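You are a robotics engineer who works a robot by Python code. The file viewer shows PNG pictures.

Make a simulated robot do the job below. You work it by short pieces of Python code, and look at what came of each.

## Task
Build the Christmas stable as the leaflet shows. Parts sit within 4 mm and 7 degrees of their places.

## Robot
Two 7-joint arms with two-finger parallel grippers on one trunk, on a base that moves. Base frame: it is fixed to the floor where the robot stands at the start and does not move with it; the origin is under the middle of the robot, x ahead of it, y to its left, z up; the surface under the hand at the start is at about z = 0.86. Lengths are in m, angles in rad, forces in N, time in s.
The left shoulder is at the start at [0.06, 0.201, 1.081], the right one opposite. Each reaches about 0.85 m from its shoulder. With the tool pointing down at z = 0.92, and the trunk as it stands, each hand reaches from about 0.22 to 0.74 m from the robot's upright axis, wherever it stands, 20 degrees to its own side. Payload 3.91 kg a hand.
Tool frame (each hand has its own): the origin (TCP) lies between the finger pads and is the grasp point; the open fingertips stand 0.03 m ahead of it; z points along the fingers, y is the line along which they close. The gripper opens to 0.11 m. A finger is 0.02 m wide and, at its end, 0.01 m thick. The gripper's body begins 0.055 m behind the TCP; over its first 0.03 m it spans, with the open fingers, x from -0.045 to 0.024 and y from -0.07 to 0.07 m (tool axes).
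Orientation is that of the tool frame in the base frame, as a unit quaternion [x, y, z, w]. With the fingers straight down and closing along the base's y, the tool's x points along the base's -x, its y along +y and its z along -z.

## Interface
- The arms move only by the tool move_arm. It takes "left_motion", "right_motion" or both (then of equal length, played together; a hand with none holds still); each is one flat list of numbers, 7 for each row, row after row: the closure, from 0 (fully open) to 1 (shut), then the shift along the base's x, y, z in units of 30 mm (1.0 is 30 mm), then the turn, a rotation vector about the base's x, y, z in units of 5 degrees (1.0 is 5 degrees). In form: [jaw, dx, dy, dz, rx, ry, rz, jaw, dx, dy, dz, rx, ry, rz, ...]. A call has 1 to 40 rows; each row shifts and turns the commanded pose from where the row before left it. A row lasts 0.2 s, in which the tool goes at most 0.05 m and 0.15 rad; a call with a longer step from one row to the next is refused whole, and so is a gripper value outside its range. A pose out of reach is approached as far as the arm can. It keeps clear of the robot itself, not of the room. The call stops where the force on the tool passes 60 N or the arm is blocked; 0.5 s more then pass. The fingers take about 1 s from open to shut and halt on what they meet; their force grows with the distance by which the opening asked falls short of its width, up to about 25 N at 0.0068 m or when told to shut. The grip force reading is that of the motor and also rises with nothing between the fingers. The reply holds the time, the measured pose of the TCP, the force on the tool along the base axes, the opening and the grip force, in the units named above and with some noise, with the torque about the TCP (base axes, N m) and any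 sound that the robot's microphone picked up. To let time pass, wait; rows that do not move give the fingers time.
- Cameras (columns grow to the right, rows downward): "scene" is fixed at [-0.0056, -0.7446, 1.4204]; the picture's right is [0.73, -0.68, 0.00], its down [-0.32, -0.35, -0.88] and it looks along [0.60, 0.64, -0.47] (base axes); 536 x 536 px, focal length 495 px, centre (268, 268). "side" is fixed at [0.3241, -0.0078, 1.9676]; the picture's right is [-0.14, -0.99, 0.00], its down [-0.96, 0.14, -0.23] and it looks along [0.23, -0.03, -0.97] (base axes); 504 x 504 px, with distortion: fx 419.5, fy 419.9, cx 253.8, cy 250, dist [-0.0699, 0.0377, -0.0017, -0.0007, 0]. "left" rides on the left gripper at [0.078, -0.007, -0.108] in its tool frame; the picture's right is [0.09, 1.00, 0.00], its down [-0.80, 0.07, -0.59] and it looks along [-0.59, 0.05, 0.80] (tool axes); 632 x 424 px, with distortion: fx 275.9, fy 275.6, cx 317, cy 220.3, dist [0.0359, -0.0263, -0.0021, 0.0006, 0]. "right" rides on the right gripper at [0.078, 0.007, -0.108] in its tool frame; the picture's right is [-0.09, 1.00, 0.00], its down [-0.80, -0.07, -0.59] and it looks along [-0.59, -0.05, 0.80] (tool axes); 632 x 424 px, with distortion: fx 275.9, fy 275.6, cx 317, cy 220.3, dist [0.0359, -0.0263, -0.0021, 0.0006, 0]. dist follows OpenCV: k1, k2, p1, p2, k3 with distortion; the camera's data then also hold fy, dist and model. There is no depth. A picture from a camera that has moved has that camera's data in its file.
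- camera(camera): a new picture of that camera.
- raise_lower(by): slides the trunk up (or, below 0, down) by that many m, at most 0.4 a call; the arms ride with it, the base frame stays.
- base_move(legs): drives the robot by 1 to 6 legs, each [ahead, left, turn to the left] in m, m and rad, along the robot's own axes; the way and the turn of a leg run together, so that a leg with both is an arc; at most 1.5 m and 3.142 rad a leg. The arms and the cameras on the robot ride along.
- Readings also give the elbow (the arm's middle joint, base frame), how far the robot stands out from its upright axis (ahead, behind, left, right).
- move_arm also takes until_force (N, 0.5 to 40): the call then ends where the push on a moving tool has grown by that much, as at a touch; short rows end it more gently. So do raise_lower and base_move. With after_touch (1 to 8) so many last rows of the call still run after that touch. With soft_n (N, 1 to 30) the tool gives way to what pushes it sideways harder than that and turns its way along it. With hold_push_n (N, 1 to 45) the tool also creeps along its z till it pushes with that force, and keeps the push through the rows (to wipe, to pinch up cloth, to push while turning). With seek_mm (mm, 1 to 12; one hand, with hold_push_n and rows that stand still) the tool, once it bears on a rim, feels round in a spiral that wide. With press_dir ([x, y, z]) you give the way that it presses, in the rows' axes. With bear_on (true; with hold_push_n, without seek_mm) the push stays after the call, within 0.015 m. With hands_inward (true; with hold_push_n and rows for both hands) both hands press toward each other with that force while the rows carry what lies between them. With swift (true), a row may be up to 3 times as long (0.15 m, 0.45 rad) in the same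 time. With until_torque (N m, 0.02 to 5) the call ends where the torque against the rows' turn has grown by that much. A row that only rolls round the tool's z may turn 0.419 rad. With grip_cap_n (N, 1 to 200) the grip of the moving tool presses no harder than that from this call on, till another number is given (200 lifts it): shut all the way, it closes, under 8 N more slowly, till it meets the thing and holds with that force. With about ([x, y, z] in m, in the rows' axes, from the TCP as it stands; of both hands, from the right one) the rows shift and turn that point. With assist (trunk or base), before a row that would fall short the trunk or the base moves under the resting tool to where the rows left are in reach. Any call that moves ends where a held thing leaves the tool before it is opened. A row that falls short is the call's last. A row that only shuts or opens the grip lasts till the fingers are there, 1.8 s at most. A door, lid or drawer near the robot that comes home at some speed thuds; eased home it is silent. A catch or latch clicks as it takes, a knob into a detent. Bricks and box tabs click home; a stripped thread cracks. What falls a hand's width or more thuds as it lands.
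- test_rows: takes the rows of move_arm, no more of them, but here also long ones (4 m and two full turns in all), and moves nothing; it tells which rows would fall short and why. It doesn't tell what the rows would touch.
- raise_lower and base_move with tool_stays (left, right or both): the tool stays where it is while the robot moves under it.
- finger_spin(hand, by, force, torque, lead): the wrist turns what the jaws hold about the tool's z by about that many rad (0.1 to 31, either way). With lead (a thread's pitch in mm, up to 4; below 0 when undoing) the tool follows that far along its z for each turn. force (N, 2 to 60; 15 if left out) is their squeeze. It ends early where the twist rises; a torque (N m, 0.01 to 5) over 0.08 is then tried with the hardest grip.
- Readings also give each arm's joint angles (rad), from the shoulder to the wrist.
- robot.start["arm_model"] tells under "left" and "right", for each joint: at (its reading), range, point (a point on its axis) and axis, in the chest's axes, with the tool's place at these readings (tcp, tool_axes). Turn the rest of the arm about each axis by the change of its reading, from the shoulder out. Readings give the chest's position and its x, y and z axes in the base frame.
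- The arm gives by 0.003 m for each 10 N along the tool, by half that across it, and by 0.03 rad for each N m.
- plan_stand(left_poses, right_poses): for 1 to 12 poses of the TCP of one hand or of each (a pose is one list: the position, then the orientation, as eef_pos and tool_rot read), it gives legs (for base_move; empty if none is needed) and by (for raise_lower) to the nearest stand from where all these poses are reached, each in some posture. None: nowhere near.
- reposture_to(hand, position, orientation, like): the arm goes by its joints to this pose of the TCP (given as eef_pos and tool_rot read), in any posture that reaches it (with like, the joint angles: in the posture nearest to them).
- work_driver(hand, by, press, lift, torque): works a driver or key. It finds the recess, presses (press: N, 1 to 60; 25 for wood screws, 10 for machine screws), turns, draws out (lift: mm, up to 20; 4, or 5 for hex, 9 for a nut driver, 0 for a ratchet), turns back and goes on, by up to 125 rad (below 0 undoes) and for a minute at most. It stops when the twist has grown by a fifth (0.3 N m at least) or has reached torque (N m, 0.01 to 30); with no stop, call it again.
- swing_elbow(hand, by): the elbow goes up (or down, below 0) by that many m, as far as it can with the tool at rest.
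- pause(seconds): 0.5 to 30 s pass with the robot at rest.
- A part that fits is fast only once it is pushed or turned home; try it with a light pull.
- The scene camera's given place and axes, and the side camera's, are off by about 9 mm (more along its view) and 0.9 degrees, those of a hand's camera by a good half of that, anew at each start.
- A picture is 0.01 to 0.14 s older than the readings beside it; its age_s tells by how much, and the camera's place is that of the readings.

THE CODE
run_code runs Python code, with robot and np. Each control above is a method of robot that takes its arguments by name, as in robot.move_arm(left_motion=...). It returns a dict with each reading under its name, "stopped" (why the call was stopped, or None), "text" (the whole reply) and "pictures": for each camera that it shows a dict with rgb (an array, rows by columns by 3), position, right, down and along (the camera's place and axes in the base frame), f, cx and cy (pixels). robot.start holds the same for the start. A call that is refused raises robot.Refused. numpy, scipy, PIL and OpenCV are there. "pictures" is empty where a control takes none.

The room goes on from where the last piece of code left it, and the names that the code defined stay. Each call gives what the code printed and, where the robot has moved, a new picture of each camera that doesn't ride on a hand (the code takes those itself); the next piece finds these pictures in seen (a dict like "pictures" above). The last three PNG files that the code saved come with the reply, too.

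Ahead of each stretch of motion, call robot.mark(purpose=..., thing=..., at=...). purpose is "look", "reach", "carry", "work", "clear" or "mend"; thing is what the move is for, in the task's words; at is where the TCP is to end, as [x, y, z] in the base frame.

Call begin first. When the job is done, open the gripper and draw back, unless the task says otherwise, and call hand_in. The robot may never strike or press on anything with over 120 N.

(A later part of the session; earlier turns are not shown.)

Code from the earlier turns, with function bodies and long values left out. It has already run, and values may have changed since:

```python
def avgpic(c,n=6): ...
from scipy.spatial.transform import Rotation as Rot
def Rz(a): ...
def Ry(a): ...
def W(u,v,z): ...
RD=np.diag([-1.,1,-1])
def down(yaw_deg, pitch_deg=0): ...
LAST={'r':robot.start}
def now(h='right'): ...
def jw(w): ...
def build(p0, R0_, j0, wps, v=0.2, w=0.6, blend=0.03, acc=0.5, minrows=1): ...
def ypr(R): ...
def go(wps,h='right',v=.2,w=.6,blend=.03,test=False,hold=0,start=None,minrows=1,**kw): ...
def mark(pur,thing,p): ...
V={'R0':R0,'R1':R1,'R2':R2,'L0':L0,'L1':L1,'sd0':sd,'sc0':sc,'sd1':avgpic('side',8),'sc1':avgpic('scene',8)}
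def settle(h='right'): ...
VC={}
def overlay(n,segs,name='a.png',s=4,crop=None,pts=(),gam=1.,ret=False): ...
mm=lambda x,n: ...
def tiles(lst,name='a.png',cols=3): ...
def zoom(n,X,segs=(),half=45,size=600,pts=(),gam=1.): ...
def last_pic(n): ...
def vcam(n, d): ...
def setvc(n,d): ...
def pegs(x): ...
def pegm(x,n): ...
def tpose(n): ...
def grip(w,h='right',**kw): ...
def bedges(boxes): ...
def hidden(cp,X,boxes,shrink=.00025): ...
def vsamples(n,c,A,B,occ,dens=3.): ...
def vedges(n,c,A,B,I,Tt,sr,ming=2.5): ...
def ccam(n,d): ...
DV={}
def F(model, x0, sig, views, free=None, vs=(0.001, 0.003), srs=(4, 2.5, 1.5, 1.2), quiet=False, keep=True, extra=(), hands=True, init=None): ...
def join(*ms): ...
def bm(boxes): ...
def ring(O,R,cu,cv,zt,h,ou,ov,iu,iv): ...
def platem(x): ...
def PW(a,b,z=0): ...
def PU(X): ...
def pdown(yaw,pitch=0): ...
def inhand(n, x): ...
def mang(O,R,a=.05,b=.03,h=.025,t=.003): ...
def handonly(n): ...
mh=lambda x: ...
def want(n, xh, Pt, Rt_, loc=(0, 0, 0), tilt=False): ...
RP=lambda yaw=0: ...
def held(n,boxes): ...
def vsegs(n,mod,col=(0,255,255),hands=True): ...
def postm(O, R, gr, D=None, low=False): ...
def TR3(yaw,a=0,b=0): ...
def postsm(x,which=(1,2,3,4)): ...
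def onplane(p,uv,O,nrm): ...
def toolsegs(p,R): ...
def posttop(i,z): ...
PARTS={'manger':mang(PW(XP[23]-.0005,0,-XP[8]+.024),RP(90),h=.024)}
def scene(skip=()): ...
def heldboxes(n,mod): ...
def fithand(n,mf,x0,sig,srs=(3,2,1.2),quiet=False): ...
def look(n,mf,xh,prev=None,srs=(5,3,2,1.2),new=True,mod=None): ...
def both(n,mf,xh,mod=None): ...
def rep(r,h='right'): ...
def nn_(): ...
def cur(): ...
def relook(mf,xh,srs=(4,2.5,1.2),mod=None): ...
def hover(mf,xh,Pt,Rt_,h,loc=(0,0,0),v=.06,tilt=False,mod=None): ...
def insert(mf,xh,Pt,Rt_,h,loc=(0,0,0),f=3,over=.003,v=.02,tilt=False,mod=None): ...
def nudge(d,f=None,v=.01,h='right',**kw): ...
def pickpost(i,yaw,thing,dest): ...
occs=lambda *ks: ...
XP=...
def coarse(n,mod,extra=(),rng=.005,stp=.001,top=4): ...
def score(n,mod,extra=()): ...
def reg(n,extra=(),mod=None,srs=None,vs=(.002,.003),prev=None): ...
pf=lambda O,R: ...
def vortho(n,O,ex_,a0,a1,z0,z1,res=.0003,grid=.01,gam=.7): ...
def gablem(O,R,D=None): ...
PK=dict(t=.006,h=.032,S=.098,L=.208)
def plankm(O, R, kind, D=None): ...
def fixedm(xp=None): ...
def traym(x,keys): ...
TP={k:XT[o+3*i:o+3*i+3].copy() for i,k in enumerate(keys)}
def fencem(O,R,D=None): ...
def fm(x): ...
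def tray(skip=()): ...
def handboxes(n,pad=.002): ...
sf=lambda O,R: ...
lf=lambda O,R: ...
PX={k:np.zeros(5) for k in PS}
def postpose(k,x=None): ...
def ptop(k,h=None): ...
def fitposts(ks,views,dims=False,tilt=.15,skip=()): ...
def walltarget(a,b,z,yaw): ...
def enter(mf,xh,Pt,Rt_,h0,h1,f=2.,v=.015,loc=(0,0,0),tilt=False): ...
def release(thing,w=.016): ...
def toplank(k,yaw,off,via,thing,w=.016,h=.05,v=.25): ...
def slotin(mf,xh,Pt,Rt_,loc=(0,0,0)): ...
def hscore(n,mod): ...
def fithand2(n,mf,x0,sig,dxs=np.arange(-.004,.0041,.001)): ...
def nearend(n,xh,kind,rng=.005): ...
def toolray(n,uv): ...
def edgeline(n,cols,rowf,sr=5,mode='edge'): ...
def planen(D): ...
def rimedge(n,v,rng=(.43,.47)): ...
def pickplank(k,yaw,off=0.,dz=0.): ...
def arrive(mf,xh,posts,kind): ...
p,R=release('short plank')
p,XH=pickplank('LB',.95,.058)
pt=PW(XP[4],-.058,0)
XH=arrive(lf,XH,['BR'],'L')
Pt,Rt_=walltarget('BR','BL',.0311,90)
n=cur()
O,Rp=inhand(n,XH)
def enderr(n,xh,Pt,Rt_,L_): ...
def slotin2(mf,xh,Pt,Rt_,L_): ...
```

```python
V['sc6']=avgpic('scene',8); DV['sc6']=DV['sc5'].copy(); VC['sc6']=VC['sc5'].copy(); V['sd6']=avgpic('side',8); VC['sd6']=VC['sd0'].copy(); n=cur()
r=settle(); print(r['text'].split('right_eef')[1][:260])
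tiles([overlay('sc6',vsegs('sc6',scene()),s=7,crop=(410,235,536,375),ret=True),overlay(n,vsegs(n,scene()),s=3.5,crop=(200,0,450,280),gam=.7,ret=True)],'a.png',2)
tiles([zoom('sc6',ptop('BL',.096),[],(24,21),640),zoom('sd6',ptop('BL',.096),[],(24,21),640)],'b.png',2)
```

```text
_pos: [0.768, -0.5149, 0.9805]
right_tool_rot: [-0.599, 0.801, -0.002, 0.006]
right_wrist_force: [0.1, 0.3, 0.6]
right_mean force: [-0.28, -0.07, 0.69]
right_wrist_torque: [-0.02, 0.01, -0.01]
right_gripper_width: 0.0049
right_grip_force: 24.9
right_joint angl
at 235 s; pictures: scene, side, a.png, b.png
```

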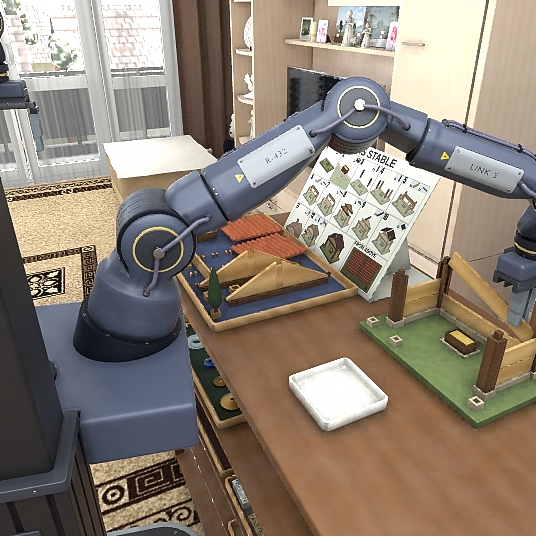

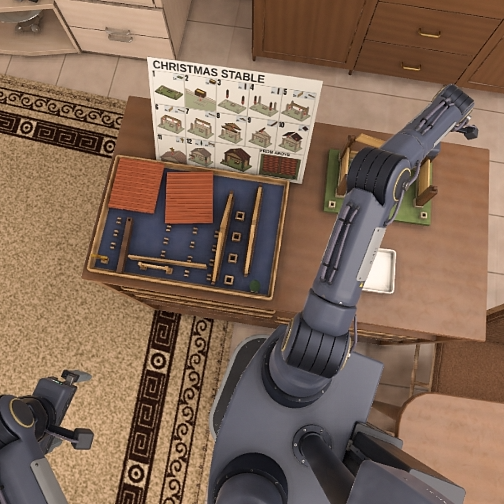

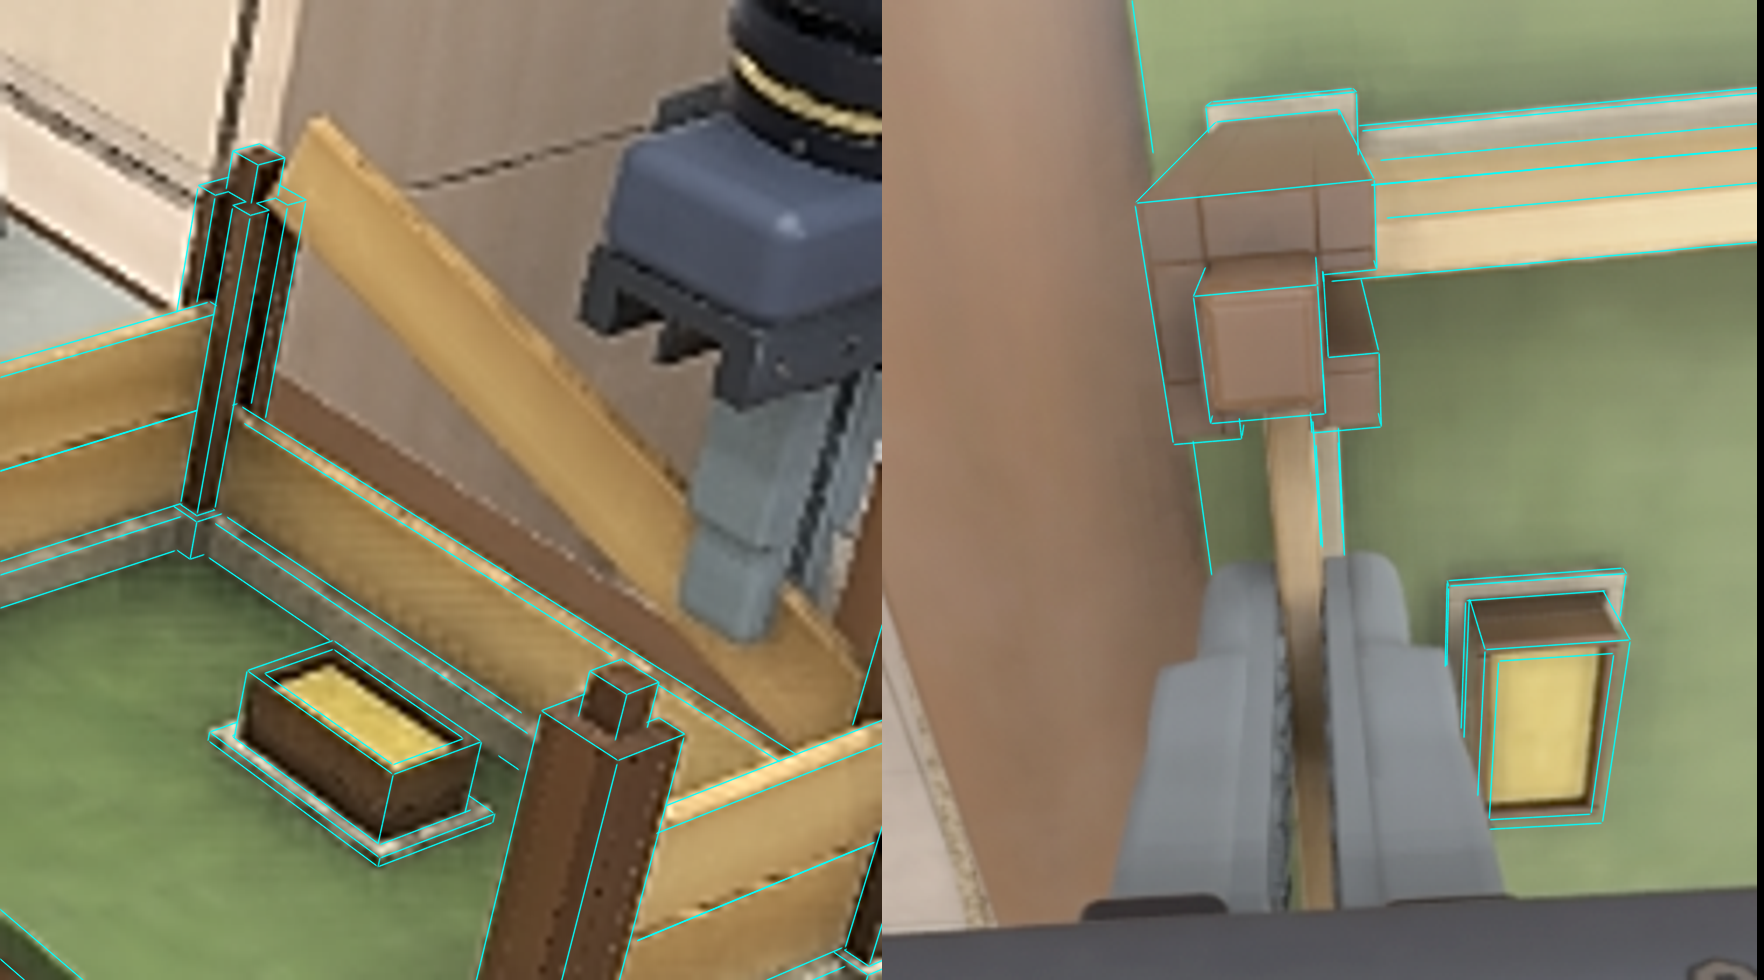

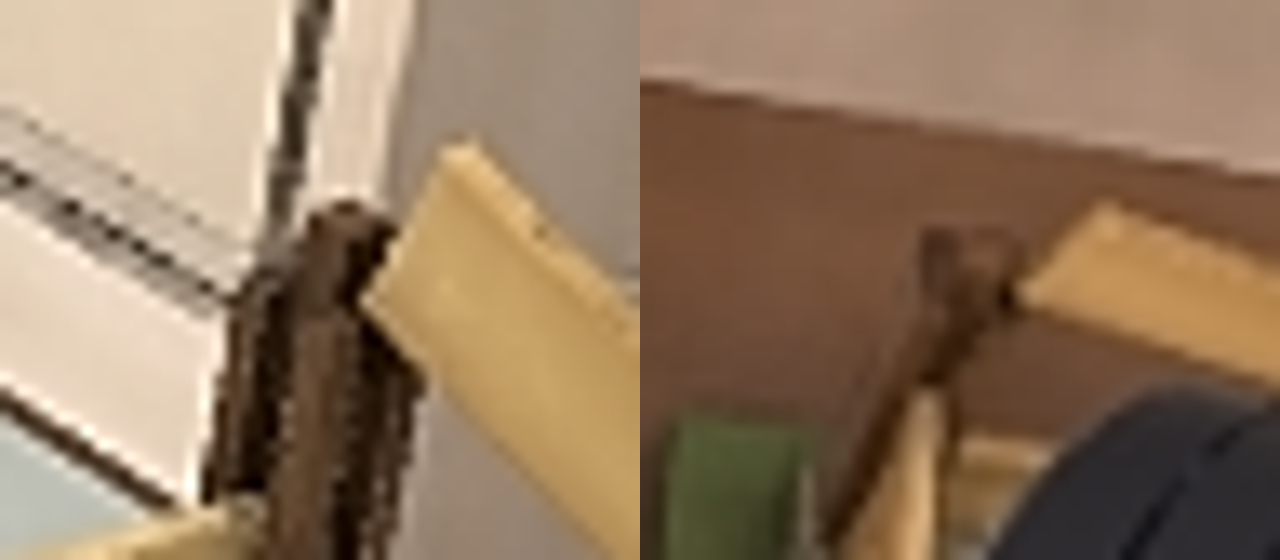

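```python
n=cur(); held(n,[(np.array([0,0,.03]),np.eye(3),(.3,.008,.06))]); reg(n)
p,R=tpose(n); th=18.
def tilted(x): # y, z of the far bottom corner in the plate frame, tilt, across, yaw
    Rr=RP(90+x[4])@Ry(-np.radians(x[2])); C=PW(XP[4]+x[3],x[0],x[1]); return C-Rr[:,0]*PK['L']/2,Rr
occ=scene()[2]+handonly(n)+[(p+[0,0,.17],np.eye(3),(.12,.12,.2))]
xt=F(lambda x:lf(*tilted(x)),[.101,.098,18.3,.0005,0],[.003,.003,1,.0004,.15],['sc6'],free=[],extra=occ,srs=(2.5,1.5,1.2))
O,Rr=tilted(xt); 
for nm_,l in {'near bottom':(-.1044,0,0),'near top':(-.1044,0,.0311),'far bottom':(.1044,0,0),'far top':(.1044,0,.0311)}.items(): print(nm_,PU(O+Rr@np.array(l)))
XHt=np.r_[R.T@(O-p),np.degrees(Rot.from_matrix(R.T@Rr@RD.T).as_rotvec())]; print(XHt,XH)
tiles([overlay('sc6',vsegs('sc6',lf(O,Rr)),s=7,crop=(430,235,536,355),ret=True),overlay(n,vsegs(n,lf(O,Rr),hands=False),s=4,crop=(260,60,400,270),gam=.7,ret=True),zoom('sd6',ptop('BL',.096),vsegs('sd6',join(scene(),lf(O,Rr))),(20,30),560)],'a.png',3)
```

```text
reg R72 score [0.38, 0.38, 0.38, 0.38] [-2.4  0.9 -2. ] [0.2  0.47 0.07]
fit [ 0.1027  0.0968 17.9577  0.0005  0.0037] 
 +- [0.0006 0.0004 0.1755 0.0004 0.1487]
 n 92 med 0.27 inl 0.74
near bottom [ 0.0554 -0.0959  0.0324]
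near top [ 0.0554 -0.1055  0.062 ]
far bottom [0.0554 0.1027 0.0968]
far top [0.0554 0.0931 0.1263]
[ -0.0622  -0.0004   0.0252  -0.0729 -17.5528   0.3516] [-0.0588  0.      0.0473 -0.1155  0.172   0.2471]
at 235 s; pictures: none, as the robot has not moved
```

```python
XHt[[1,3,5]]=[0,-.1155,.247]; XHt[3:6]=np.degrees((Rot.from_rotvec(np.radians([-.1155,0,.247]))*Rot.from_rotvec(np.radians([0,-17.55,0]))).as_rotvec())
O,Rr=inhand(n,XHt); print('far',PU(O+Rr@[.1044,0,0]),'near',PU(O+Rr@[-.1044,0,0]),'posts',PU(ptop('BL')),PU(ptop('BR')))
def plankpose(th,zn,yc):
    Pt_,Rw=walltarget('BR','BL',0,90); Rr=Rw@Ry(-np.radians(th)); a=np.radians(th)
    ctr=Pt_+Rw[:,0]*yc+[0,0,zn+PK['L']/2*np.sin(a)+PK['h']/2*np.cos(a)]; return ctr-Rr[:,2]*PK['h']/2,Rr
def toolfor(xh,O,Rr):
    R=Rr@RD.T@Rot.from_rotvec(np.radians(xh[3:6])).as_matrix().T; return O-R@xh[:3],R
p0,R0_=tpose(n); ctr=O+Rr@[0,0,PK['h']/2]; yc0=PU(ctr)[1]; zn0=PU(O+Rr@[-.1044,0,0])[2]; print(yc0,zn0)
# pure pitch about the plank's normal, no sideways or yaw correction
piv=O+Rr@[-.1044,0,0]; dR=Rot.from_rotvec(Rr[:,1]*np.radians(2.5)).as_matrix()
pn=piv+dR@(p0-piv)+RP(0)@[0,-.0006,.0005]
mark('mend','long plank',pn)
r=go([(pn,dR@R0_,None)],v=.01,w=.04,start=(p0,R0_),hold=2)
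V['sc6']=avgpic('scene',6)
xt=F(lambda x:lf(*tilted(x)),[.1045,.089,15.5,.0005,0],[.003,.003,1,.0004,.15],['sc6'],free=[],extra=occ,srs=(3,1.5,1.2))
overlay('sc6',vsegs('sc6',join(scene(),lf(*tilted(xt)))),'a.png',s=7,crop=(425,240,536,355))
```

```text
far [0.0548 0.1027 0.0968] near [ 0.0551 -0.0959  0.0324] posts [0.0552 0.1101 0.0967] [ 0.0557 -0.1098  0.0967]
-0.0014150271174253814 0.03239115746295972
t 236.8 uvz [ 0.8853 -0.2589  0.9805] ypr [91.1 -2.2 -0.7] F [ 0.2  0.3 -0.3] T [ 0.03 -0.    0.05] w 0.0049 g 24.5 q [ 1.48  0.75 -0.59  0.92  0.5   1.21 -2.2 ]  
fit [ 0.1041  0.089  15.3556  0.0006  0.0017] 
 +- [0.0006 0.0004 0.1881 0.0004 0.1488]
 n 95 med 0.35 inl 0.67
at 237 s; pictures: scene, side, a.png
```

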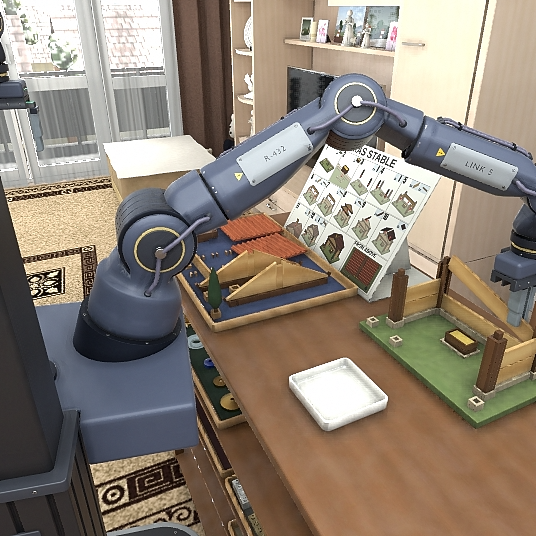

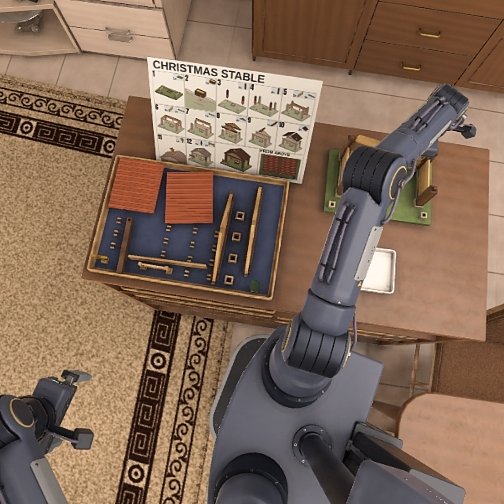

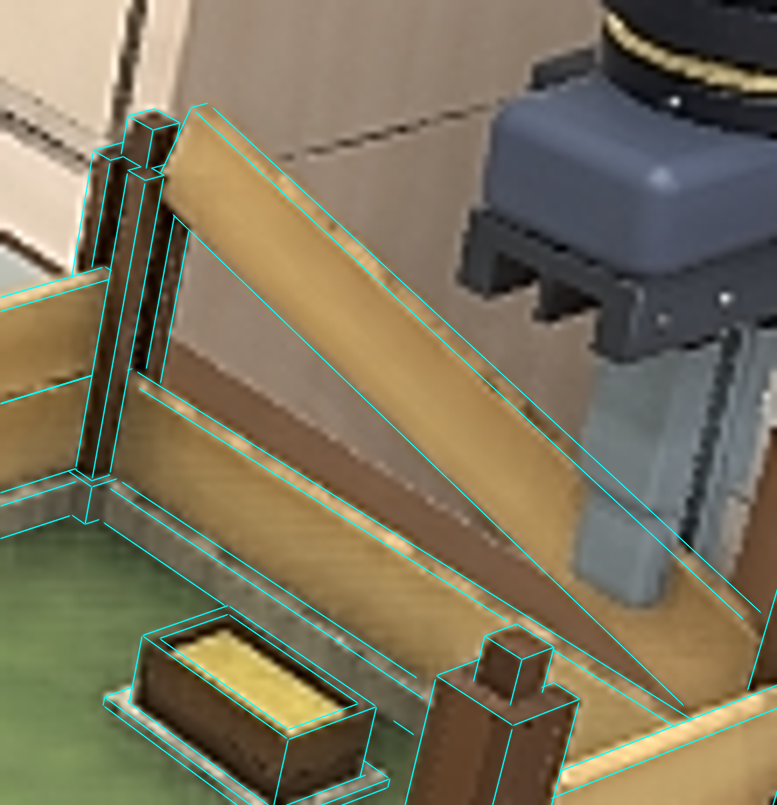

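```python
import inspect
print(XHt, now())
```

```text
[ -0.0622   0.       0.0252  -0.0768 -17.55     0.2628] (array([ 0.7683, -0.5105,  0.9805]), array([[-0.2793, -0.9602,  0.0008],
       [-0.9594,  0.2791, -0.0402],
       [ 0.0384, -0.012 , -0.9992]]))
at 237 s; pictures: none, as the robot has not moved
```

```python
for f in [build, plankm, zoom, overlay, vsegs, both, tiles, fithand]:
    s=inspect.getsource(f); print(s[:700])
n=nn_(); last_pic(n); mfL=lambda O,R: plankm(O,R,'L')
held(n,heldboxes(n,mfL(*inhand(n,XHt)))); reg(n,mod=scene())
V['sc7']=avgpic('scene'); DV['sc7']=DV['sc6'].copy(); VC['sc7']=VC['sc6'].copy()
O,Rr=inhand(n,XHt)
for s in(-1,1):
    for hh in(0,PK['h']): print(s,hh,PU(O+Rr@[s*PK['L']/2,0,hh]).round(4))
overlay(n,vsegs(n,join(scene(),mfL(O,Rr))),'a.png',s=2,crop=(60,0,580,300),gam=.7)
print(LAST['r']['text'][:600])
```

```text
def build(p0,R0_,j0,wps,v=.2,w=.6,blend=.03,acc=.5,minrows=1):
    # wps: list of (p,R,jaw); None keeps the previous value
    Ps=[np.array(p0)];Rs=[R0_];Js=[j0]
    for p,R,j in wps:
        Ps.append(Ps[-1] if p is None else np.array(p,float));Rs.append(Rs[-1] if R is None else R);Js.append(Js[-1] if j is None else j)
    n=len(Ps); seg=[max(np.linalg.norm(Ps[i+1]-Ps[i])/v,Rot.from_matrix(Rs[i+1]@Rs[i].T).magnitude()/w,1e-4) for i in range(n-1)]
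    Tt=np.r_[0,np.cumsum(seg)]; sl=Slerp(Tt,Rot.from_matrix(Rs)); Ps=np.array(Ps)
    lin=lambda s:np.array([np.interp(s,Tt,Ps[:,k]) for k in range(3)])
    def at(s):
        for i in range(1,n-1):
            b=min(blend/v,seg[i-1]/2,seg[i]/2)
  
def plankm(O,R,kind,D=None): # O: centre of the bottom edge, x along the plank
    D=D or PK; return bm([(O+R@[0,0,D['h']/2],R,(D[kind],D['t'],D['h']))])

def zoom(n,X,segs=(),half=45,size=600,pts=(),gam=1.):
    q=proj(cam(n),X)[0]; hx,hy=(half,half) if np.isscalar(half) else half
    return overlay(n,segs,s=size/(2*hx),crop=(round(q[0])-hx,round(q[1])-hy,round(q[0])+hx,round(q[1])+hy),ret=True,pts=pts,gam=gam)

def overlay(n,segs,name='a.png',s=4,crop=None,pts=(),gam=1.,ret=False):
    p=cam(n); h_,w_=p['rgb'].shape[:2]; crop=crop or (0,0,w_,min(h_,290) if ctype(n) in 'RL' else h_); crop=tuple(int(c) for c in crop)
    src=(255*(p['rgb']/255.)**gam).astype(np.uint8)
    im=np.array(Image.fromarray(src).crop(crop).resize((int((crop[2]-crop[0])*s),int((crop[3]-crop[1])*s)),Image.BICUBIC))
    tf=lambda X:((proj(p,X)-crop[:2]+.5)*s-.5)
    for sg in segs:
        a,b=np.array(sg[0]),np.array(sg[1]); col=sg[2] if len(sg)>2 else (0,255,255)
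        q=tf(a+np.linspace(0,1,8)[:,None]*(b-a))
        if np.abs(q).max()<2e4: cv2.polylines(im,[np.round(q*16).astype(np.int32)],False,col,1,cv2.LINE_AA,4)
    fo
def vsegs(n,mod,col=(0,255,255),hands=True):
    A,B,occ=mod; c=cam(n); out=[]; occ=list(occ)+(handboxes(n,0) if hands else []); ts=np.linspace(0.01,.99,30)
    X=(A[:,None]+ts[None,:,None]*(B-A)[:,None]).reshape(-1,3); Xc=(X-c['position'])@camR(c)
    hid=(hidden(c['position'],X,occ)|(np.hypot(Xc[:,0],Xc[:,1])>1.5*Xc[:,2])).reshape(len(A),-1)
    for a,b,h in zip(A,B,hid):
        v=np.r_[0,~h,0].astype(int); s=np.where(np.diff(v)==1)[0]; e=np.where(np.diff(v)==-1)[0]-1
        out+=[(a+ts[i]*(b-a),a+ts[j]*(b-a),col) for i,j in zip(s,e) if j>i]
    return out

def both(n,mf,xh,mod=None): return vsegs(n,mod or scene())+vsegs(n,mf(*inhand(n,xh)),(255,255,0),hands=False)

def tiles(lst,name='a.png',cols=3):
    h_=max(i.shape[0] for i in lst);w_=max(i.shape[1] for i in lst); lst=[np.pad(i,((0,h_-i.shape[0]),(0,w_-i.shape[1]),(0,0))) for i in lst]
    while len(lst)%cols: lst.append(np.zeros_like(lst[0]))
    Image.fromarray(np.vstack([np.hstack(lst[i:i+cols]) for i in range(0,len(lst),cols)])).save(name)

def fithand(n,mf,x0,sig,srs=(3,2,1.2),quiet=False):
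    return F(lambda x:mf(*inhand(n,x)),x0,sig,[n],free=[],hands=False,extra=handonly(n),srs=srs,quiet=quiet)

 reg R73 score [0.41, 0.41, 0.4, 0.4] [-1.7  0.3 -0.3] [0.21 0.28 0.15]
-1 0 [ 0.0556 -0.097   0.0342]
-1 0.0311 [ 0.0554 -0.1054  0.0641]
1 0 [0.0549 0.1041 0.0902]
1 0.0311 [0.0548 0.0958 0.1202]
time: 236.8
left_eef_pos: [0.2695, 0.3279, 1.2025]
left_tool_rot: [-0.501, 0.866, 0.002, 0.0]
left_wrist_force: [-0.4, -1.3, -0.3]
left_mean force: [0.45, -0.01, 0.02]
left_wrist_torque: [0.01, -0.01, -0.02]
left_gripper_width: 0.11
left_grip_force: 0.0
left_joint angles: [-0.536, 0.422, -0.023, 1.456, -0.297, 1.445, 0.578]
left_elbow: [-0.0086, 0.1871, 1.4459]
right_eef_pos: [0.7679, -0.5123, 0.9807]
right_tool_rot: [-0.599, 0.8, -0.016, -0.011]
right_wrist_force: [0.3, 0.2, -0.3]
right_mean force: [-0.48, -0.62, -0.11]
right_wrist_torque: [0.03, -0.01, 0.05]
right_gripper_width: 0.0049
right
at 237 s; pictures: a.png
```

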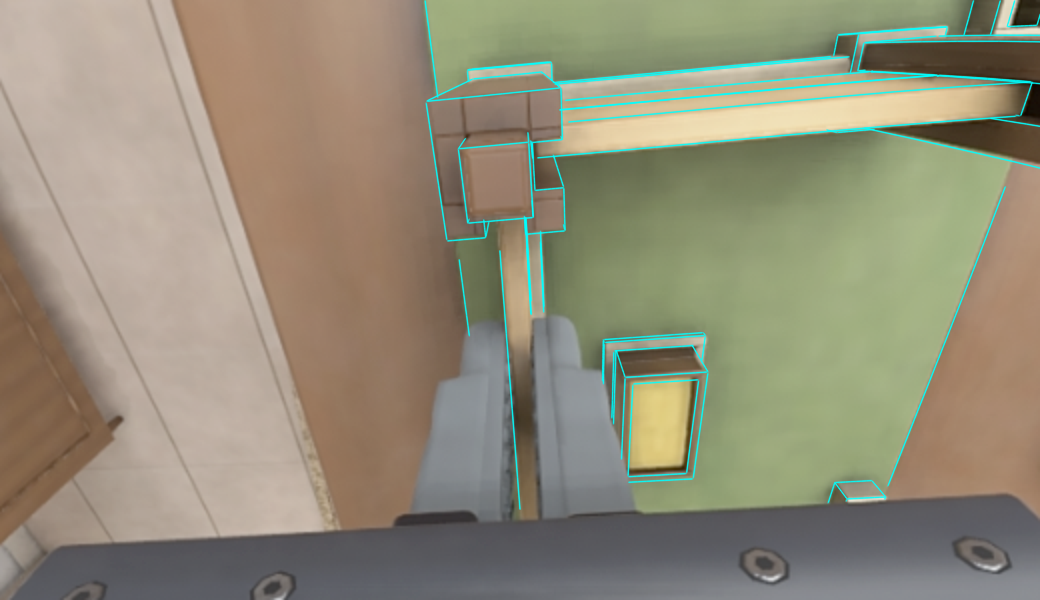

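```python
x=F(lambda x:plankm(*tilted(x),'L'),[.1041,.090,15.5,0,0],[.001,.002,.5,.0002,.1],['sc7'],free=[],extra=scene()[2],srs=(2,1.2))
wps=[]
for th,zn in[(13,.0335),(10.5,.0335),(8,.0335),(5.5,.0335),(3,.0335),(0,.0335)]:
    O,Rr=plankpose(th,zn,-.0003); p,R=toolfor(XHt,O,Rr); wps.append((p,R,None)); print(th,PU(p).round(4),ypr(R))
print(PU(tpose(cur())[0]),ypr(tpose(cur())[1]))
go(wps,v=.015,w=.1,start=tpose(cur()),blend=.002,test=True)
```

```text
fit [ 0.1037  0.0894 15.3844  0.      0.005 ] 
 +- [0.0005 0.0003 0.1554 0.0002 0.0987]
 n 108 med 0.35 inl 0.68
13 [ 0.0558 -0.0566  0.0871] [91.2712 -4.5502 -0.0958]
10.5 [ 0.0558 -0.0559  0.0852] [91.2723 -7.0502 -0.085 ]
8 [ 0.0558 -0.0551  0.0832] [91.2739 -9.5502 -0.0739]
5.5 [ 0.0558 -0.0542  0.0812] [ 91.276  -12.0501  -0.0628]
3 [ 0.0557 -0.0532  0.079 ] [ 91.2786 -14.5501  -0.0514]
0 [ 0.0557 -0.0518  0.0763] [ 91.2825 -17.5501  -0.0374]
[ 0.0554 -0.0577  0.0896] [91.2279 -1.9804 -0.4071]
17 every row is in reach
at 237 s; pictures: scene, side
```

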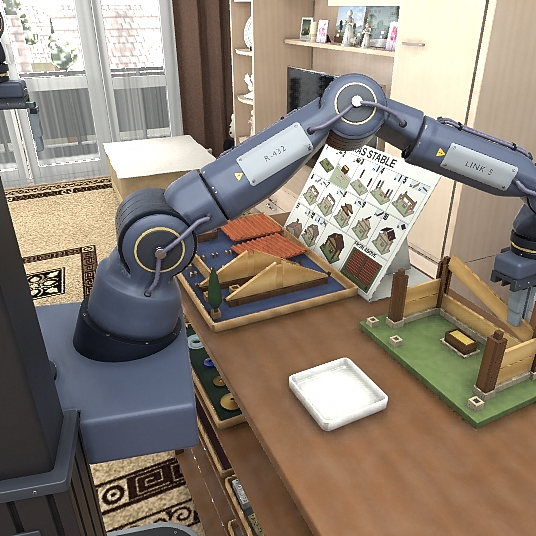

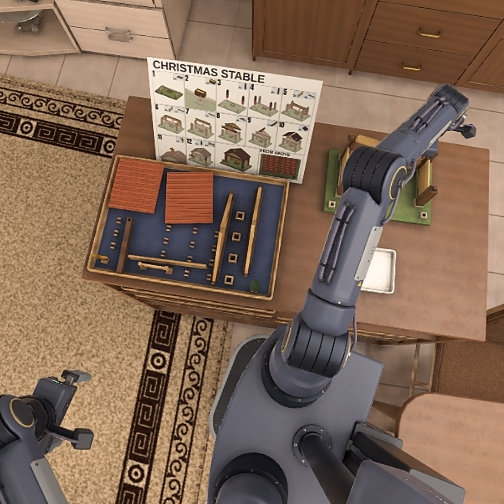

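```python
mark('mend','back plank',wps[-1][0])
r=go(wps,v=.015,w=.1,start=tpose(cur()),blend=.002,until_force=3)
print(r['stopped'],r['right_wrist_force'],r['right_wrist_torque'])
n=relook(mfL,XHt)
O,Rr=inhand(n,XHt)
for s in(-1,1):
    for hh in(0,PK['h']): print(s,hh,PU(O+Rr@[s*PK['L']/2,0,hh]).round(4))
V['sc8']=avgpic('scene'); DV['sc8']=DV['sc6'].copy(); VC['sc8']=VC['sc6'].copy()
a=zoom('sc8',PW(.055,0,.05),vsegs('sc8',join(scene(),mfL(O,Rr))),half=(75,65),size=750)
b=zoom('sc8',PW(.055,0,.05),[],half=(75,65),size=750)
tiles([a,b],cols=2)
```

```text
t 239.4 uvz [ 0.8844 -0.2556  0.9737] ypr [ 91.  -10.5  -0.5] F [ 0.7 -0.5 -0.9] T [-0.02 -0.02  0.  ] w 0.0049 g 25.2 q [ 1.37  0.74 -0.67  1.    0.4   1.09 -2.12] STOP stopped in row 10 (right hand): the force on the tool changed by as much as 
stopped in row 10 (right hand): the force on the tool changed by as much as was asked; the commanded pose now lies on the row's line, as far along as the tool got [0.5, -0.7, -0.9] [-0.02, -0.01, 0.0]
 reg R74 score [0.5, 0.5, 0.5, 0.49] [-1.5  1.4  1.1] [-0.15  0.14  0.12]
-1 0 [ 0.055  -0.1005  0.0353]
-1 0.0311 [ 0.0548 -0.1043  0.0662]
1 0 [0.0544 0.1067 0.0605]
1 0.0311 [0.0543 0.103  0.0914]
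at 239 s; pictures: scene, side, a.png
```

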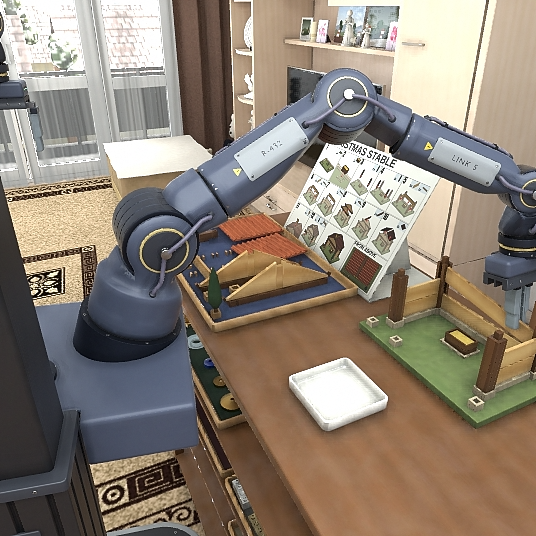

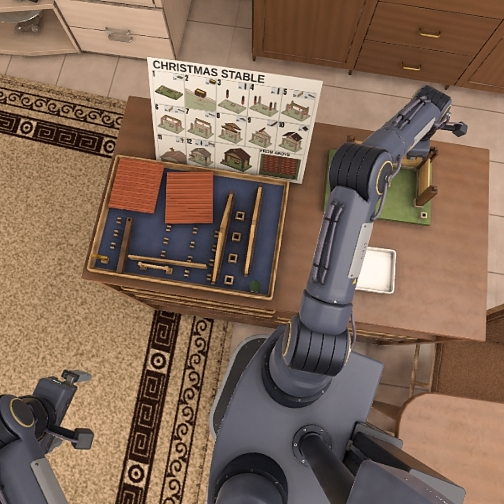

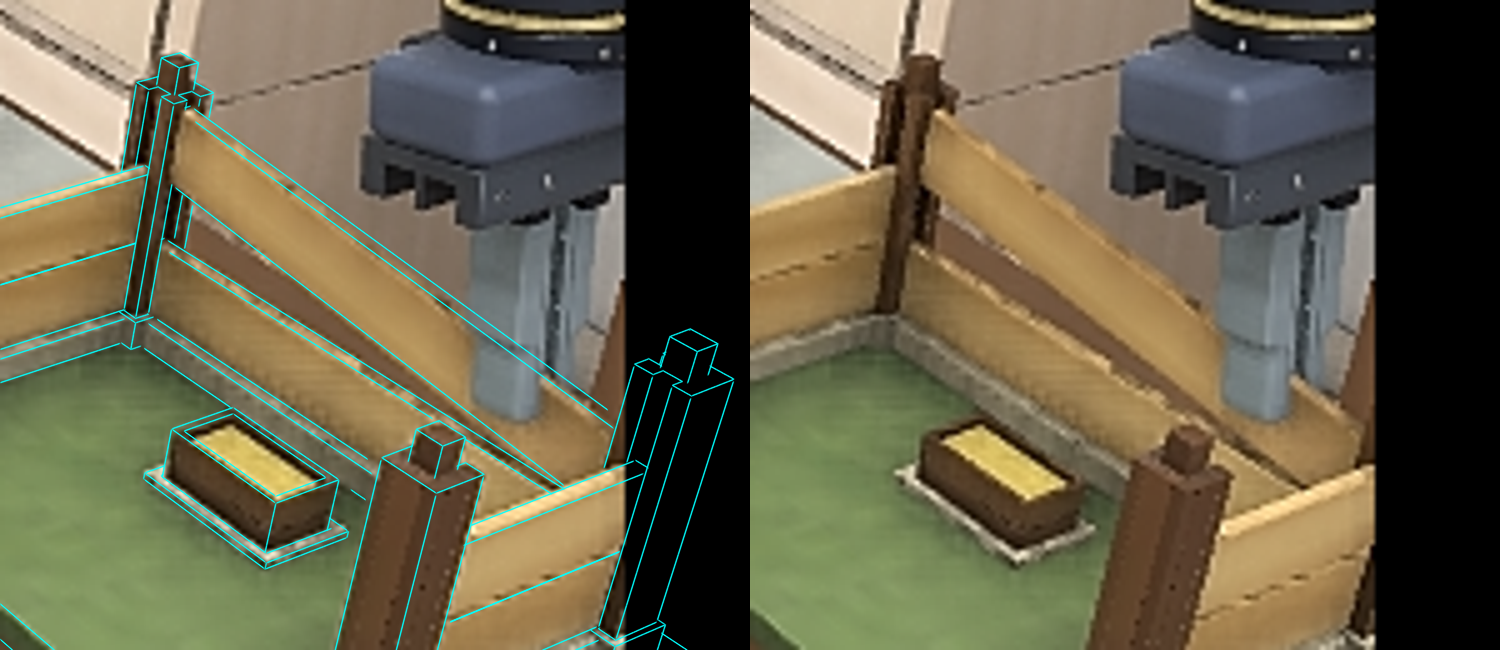

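```python
wps=[]
for th,zn in[(5,.034),(2.5,.034),(0,.034),(0,.0322)]:
    O,Rr=plankpose(th,zn,-.0002); p,R=toolfor(XHt,O,Rr); wps.append((p,R,None))
r=go(wps,v=.015,w=.1,start=tpose(cur()),blend=.002,until_force=4)
n=relook(mfL,XHt)
O,Rr=inhand(n,XHt)
for s in(-1,1):
    for hh in(0,PK['h']): print(s,hh,PU(O+Rr@[s*PK['L']/2,0,hh]).round(4))
V['sc8']=avgpic('scene'); DV['sc8']=DV['sc6'].copy(); VC['sc8']=VC['sc6'].copy()
a=zoom('sc8',PW(.055,0,.05),vsegs('sc8',join(scene(),mfL(O,Rr))),half=(60,60),size=600)
b=zoom('sc8',PW(.055,0,.05),[],half=(60,60),size=600)
tiles([a,b],cols=2)
```

```text
t 241.5 uvz [ 0.8868 -0.2557  0.9691] ypr [ 91.4 -16.5  -0. ] F [0.4 1.1 0. ] T [-0.05  0.02 -0.03] w 0.0049 g 24.6 q [ 1.3   0.76 -0.73  1.03  0.32  1.02 -2.05] STOP stopped in row 8 (right hand): the force on the tool changed by as much as  
 reg R75 score [0.44, 0.44, 0.39, 0.39] [-3.6  2.6 -1.4] [-0.16 -0.2   0.57]
-1 0 [ 0.0557 -0.1043  0.0334]
-1 0.0311 [ 0.0557 -0.1048  0.0645]
1 0 [0.0526 0.1044 0.0367]
1 0.0311 [0.0525 0.104  0.0678]
at 242 s; pictures: scene, side, a.png
```

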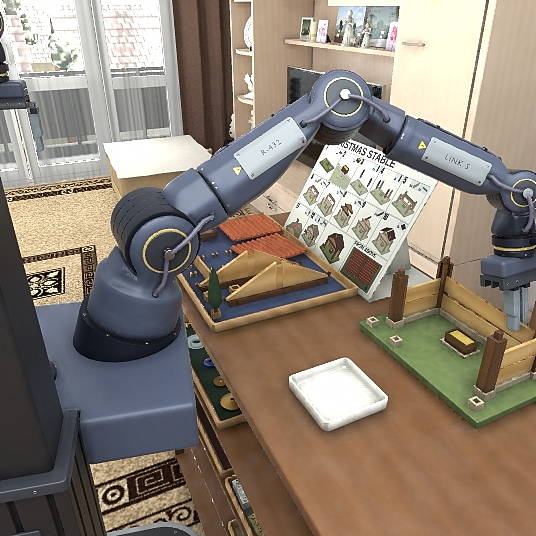

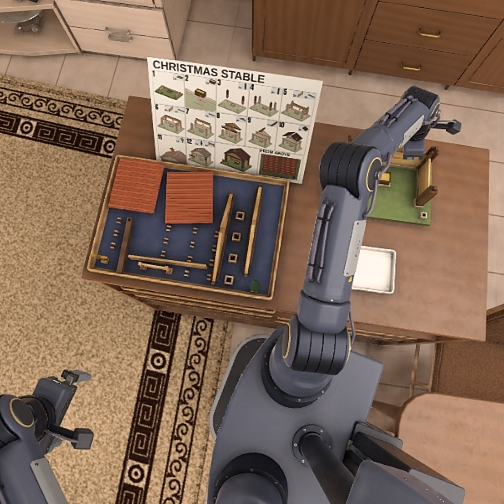

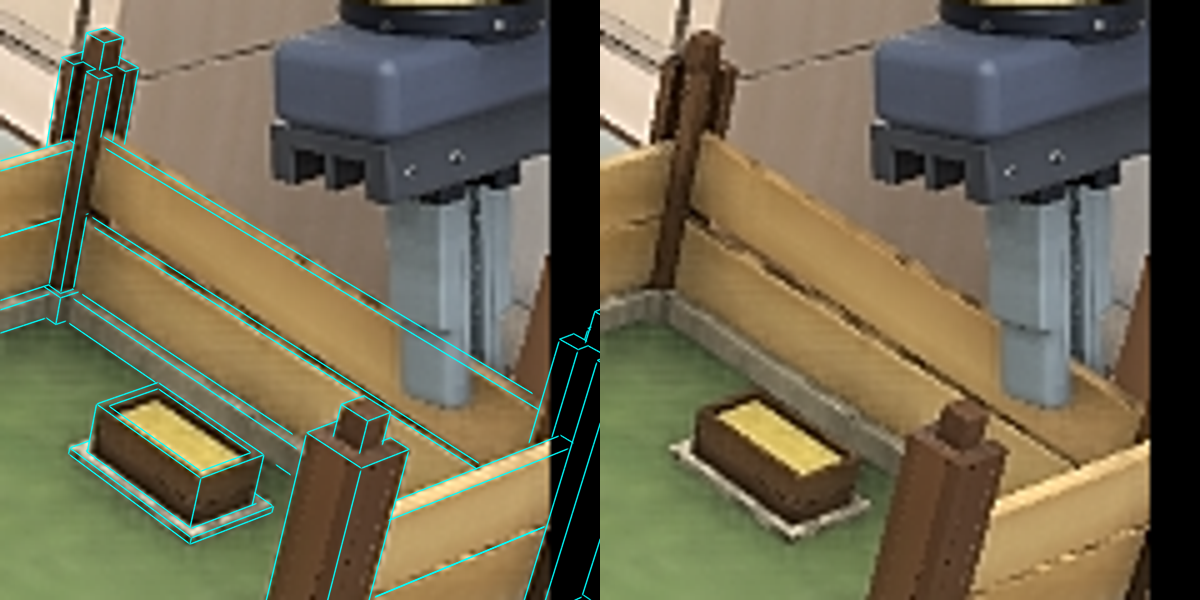

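```python
O,Rr=plankpose(0,.0305,0); p,R=toolfor(XHt,O,Rr); p0,R0_=tpose(cur())
R=Rz(np.radians(.45))@R
r=go([(p,R,None)],v=.01,w=.05,start=(p0,R0_),until_force=4)
print(r['right_wrist_force'])
pr,Rr_=release('back plank',.014)
n=nn_(); last_pic(n); PARTS['wB2']=plankm(*walltarget('BR','BL',.0311,90),'L'); reg(n,mod=scene())
V['sc8']=avgpic('scene'); 
a=zoom('sc8',PW(.055,0,.05),vsegs('sc8',scene()),half=(60,60),size=600)
b=overlay(n,vsegs(n,scene()),s=2,crop=(160,0,460,300),gam=.7,ret=True)
tiles([a,b],cols=2)
```

```text
t 242.8 uvz [ 0.8868 -0.2555  0.9671] ypr [ 91.  -17.7   0.1] F [-0.2  0.6  3.9] T [-0.14  0.01 -0.01] w 0.0049 g 25.2 q [ 1.29  0.76 -0.74  1.03  0.31  1.02 -2.03]  
[0.0, 0.6, 3.9]
t 243.5 uvz [ 0.8863 -0.2553  0.9651] ypr [ 91.  -17.9   0.2] F [ 0.3 -0.1 -0.8] T [-0.01  0.04  0.02] w 0.0138 g 0.1 q [ 1.28  0.77 -0.74  1.03  0.31  1.01 -2.03]  
 reg R76 score [0.46, 0.46, 0.46, 0.45] [-2.1  2.3 -0.1] [-0.19 -0.11  0.54]
at 244 s; pictures: scene, side, a.png
```

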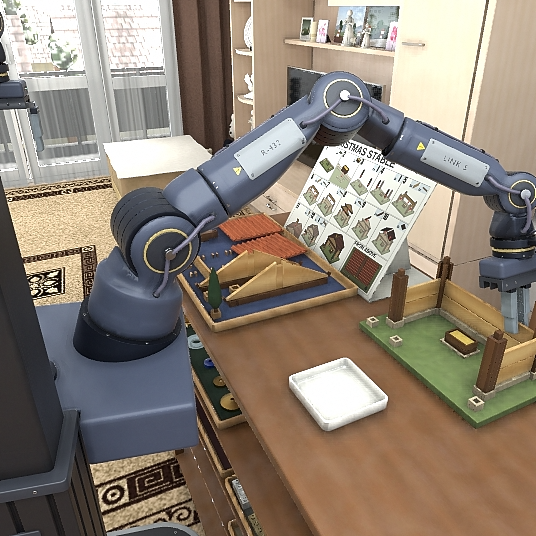

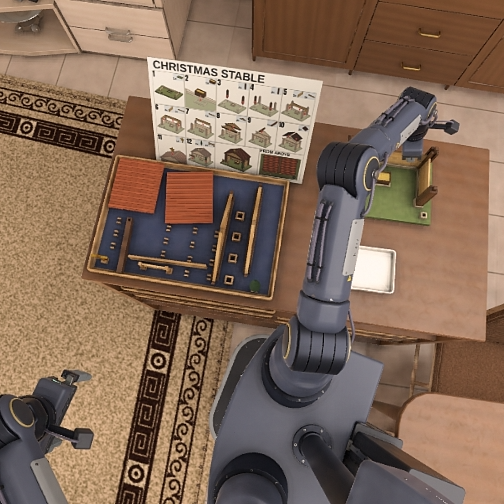

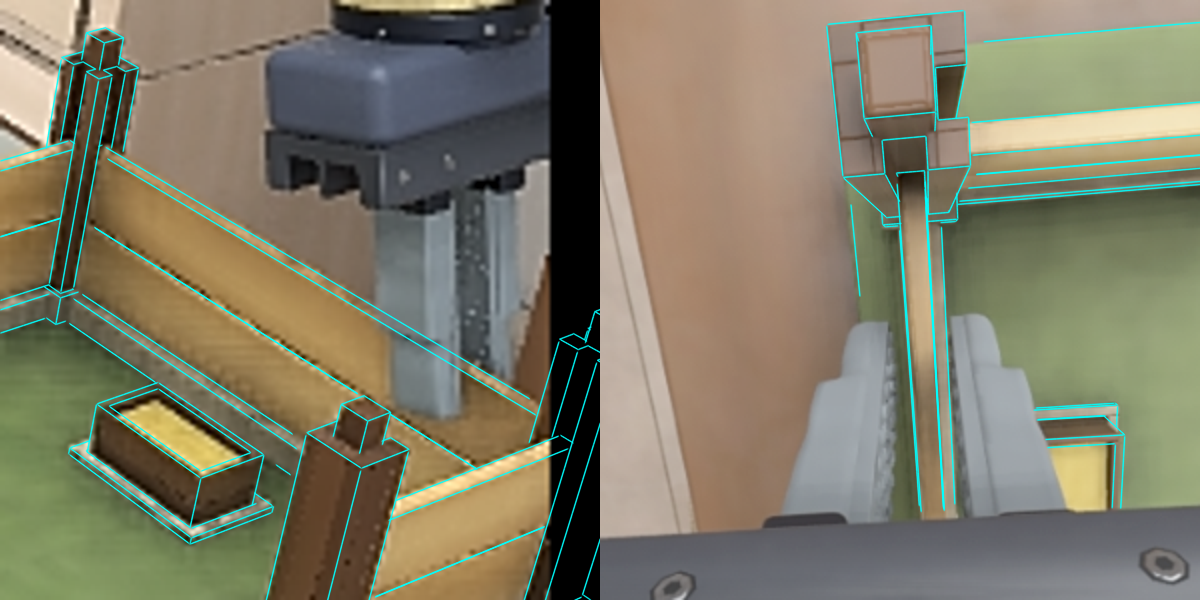

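```python
p0,R0_=now()
up=p0+[0,0,.05]+W(0,.008,0)
r=go([(up,R0_,None)],v=.12,w=.5,test=True)
toplank('LC',91.5,.04,[(up,R0_,None),(W(.84,-.20,1.08),down(91.3,-6),None),(W(.62,.14,1.08),down(91.5),None)],'third back plank',w=.016,h=.05)
```

```text
5 every row is in reach
t 248.4 uvz [0.5085 0.2982 0.9615] ypr [91.8  0.2 -0.1] F [ 0.5 -0.6  1.1] T [-0.03  0.03  0.03] w 0.0161 g 0.0 q [ 0.07  0.5  -0.16  1.92 -0.43  0.69 -0.13]  
 reg R77 score [0.66, 0.66, 0.66, 0.66] [-1.1  2.  -0.6] [ 0.21 -0.12 -0.06]
plank now [ 0.5061  0.3405 91.5004] was [ 0.5062  0.34   91.5266]
at 248 s; pictures: scene, side, a.png
```

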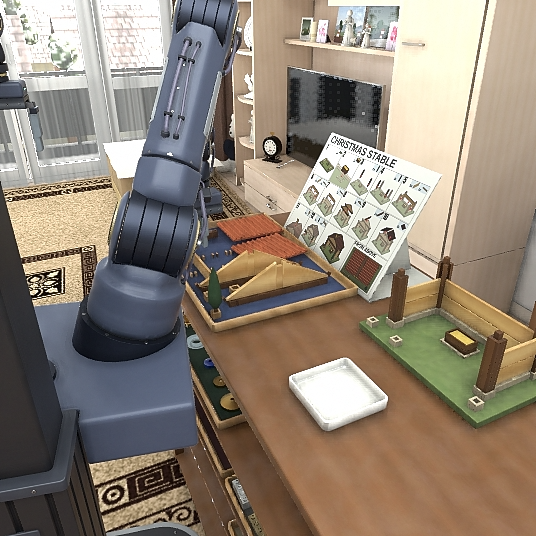

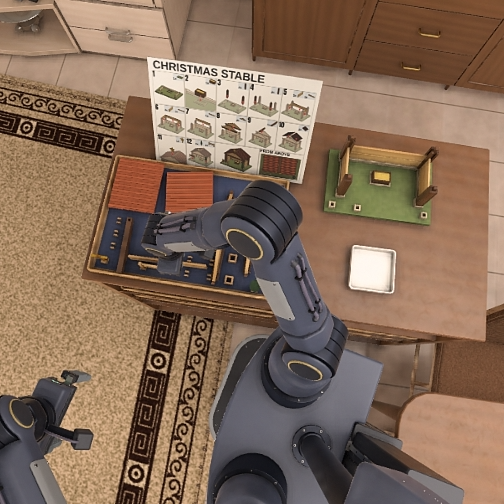

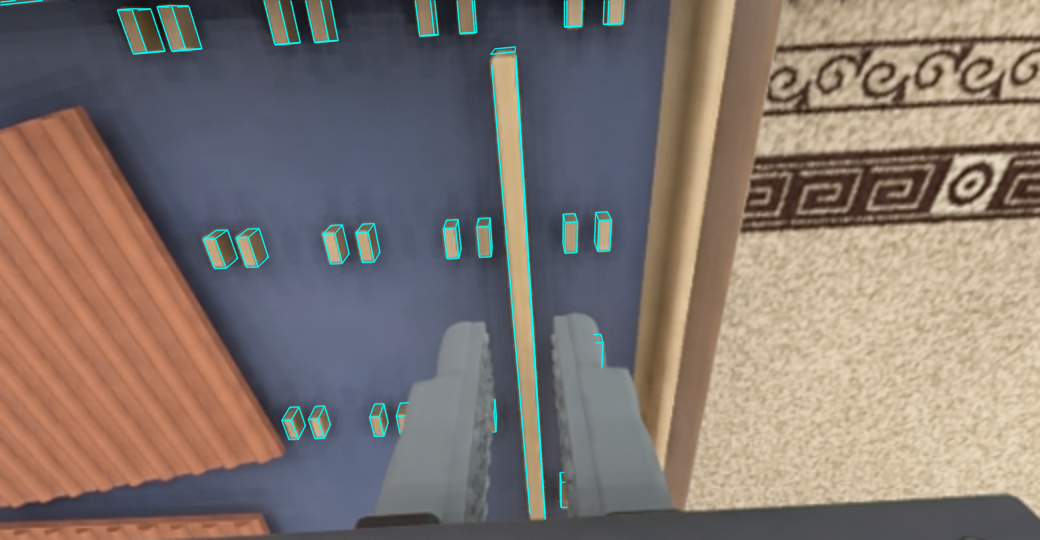

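```python
V['sc9']=avgpic('scene',10); DV['sc9']=DV['sc6'].copy(); VC['sc9']=VC['sc6'].copy()
V['sd9']=avgpic('side',10); DV['sd9']=DV['sd0'].copy(); VC['sd9']=VC['sd0'].copy()
TP['LC']=np.array([.50615,.3404,91.5])
pg,xh=pickplank('LC',91.5,.04)
print(xh)
n=cur(); overlay(n,vsegs(n,tray())+vsegs(n,mfL(*inhand(n,xh)),(255,255,0),hands=False),'a.png',s=2,crop=(160,0,480,270),gam=.7)
```

```text
t 250.5 uvz [0.508  0.3006 0.9162] ypr [91.2  0.1 -0. ] F [ 0.3  0.3 -0.4] T [ 0.01 -0.01  0.  ] w 0.0161 g 0.1 q [ 0.09  0.62 -0.18  1.92 -0.45  0.56 -0.1 ]  
t 251.2 uvz [0.5084 0.3006 0.9164] ypr [91.2  0.   0. ] F [ 0.  -0.1 -0.5] T [-0.03 -0.01  0.  ] w 0.0048 g 24.9 q [ 0.09  0.62 -0.18  1.92 -0.45  0.56 -0.1 ]  
 reg R78 score [0.61, 0.61, 0.6, 0.6] [-1.3  0.7 -1.5] [ 0.1  -0.11  0.07]
expected [-0.039   0.0002  0.0513 -0.12    0.107   0.23  ]
 end peaks [(-0.0, 47.1), (1.75, 32.0)] x -0.03905
[-0.039   0.0002  0.0513 -0.12    0.107   0.23  ]
at 251 s; pictures: scene, side, a.png
```

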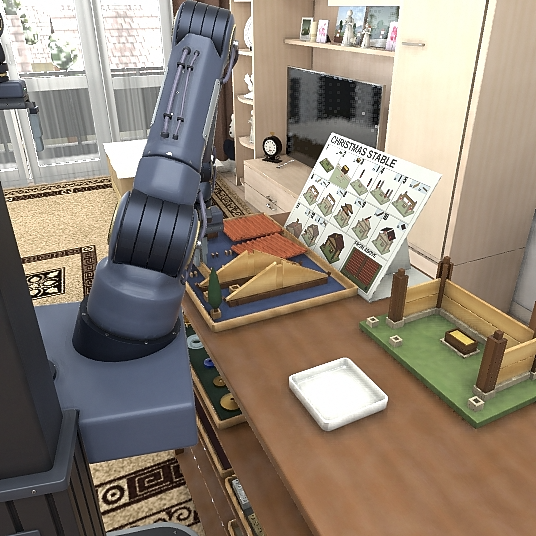

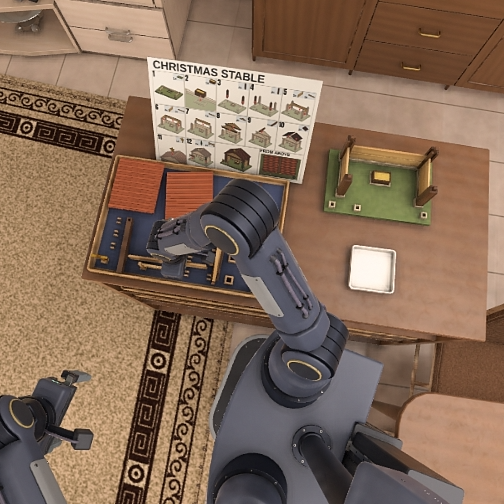

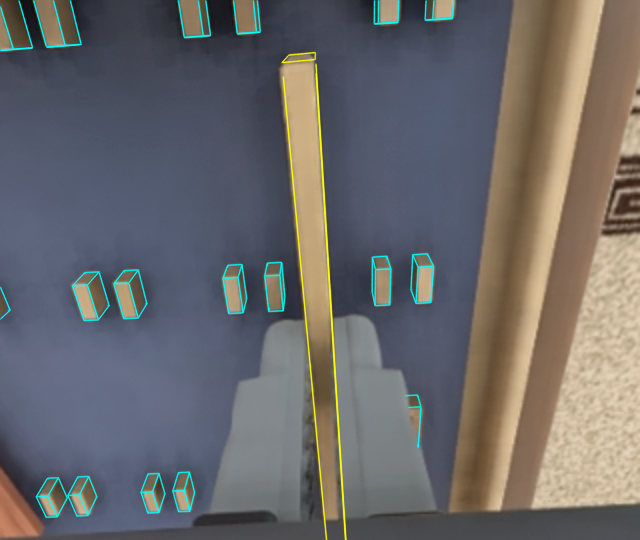

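```python
print({k:PX[k].round(4) for k in PX})
PXold={k:v.copy() for k,v in PX.items()}
fitposts(['BL','FL','FR'],['sc9','sd9'],tilt=.5)
fitposts(['BR'],['R76','sd9'],tilt=.5)
ims=[]
for nm in['sc5','sc6','sc9']:
    ims.append(zoom(nm,PW(.055,.11,.085),vsegs(nm,PARTS['BL']),half=20,size=400))
for nm in['sc5','sc6','sc9']:
    ims.append(zoom(nm,PW(.055,.11,.085),[],half=20,size=400))
tiles(ims,cols=3)
```

```text
{'BL': array([ 0.0003,  0.0003, -0.5049, -0.019 , -0.0098]), 'BR': array([ 0.0007, -0.    ,  0.4981,  0.0077,  0.0589]), 'FL': array([ 0.0001,  0.0003,  0.0833, -0.0647,  0.0522]), 'FR': array([ 0.0001, -0.    ,  0.6545, -0.1049,  0.0989])}
BL foot [0.27 0.28] yaw,tilt [-0.2   0.24  0.23] top [ 0.66 -0.13]
FL foot [0.46 0.4 ] yaw,tilt [-0.69  0.34  0.28] top [ 0.93 -0.18]
FR foot [0.54 0.34] yaw,tilt [1.15 0.18 0.26] top [0.99 0.03]
BR foot [0.82 0.37] yaw,tilt [0.52 0.52 0.32] top [ 1.37 -0.51]
at 251 s; pictures: a.png
```

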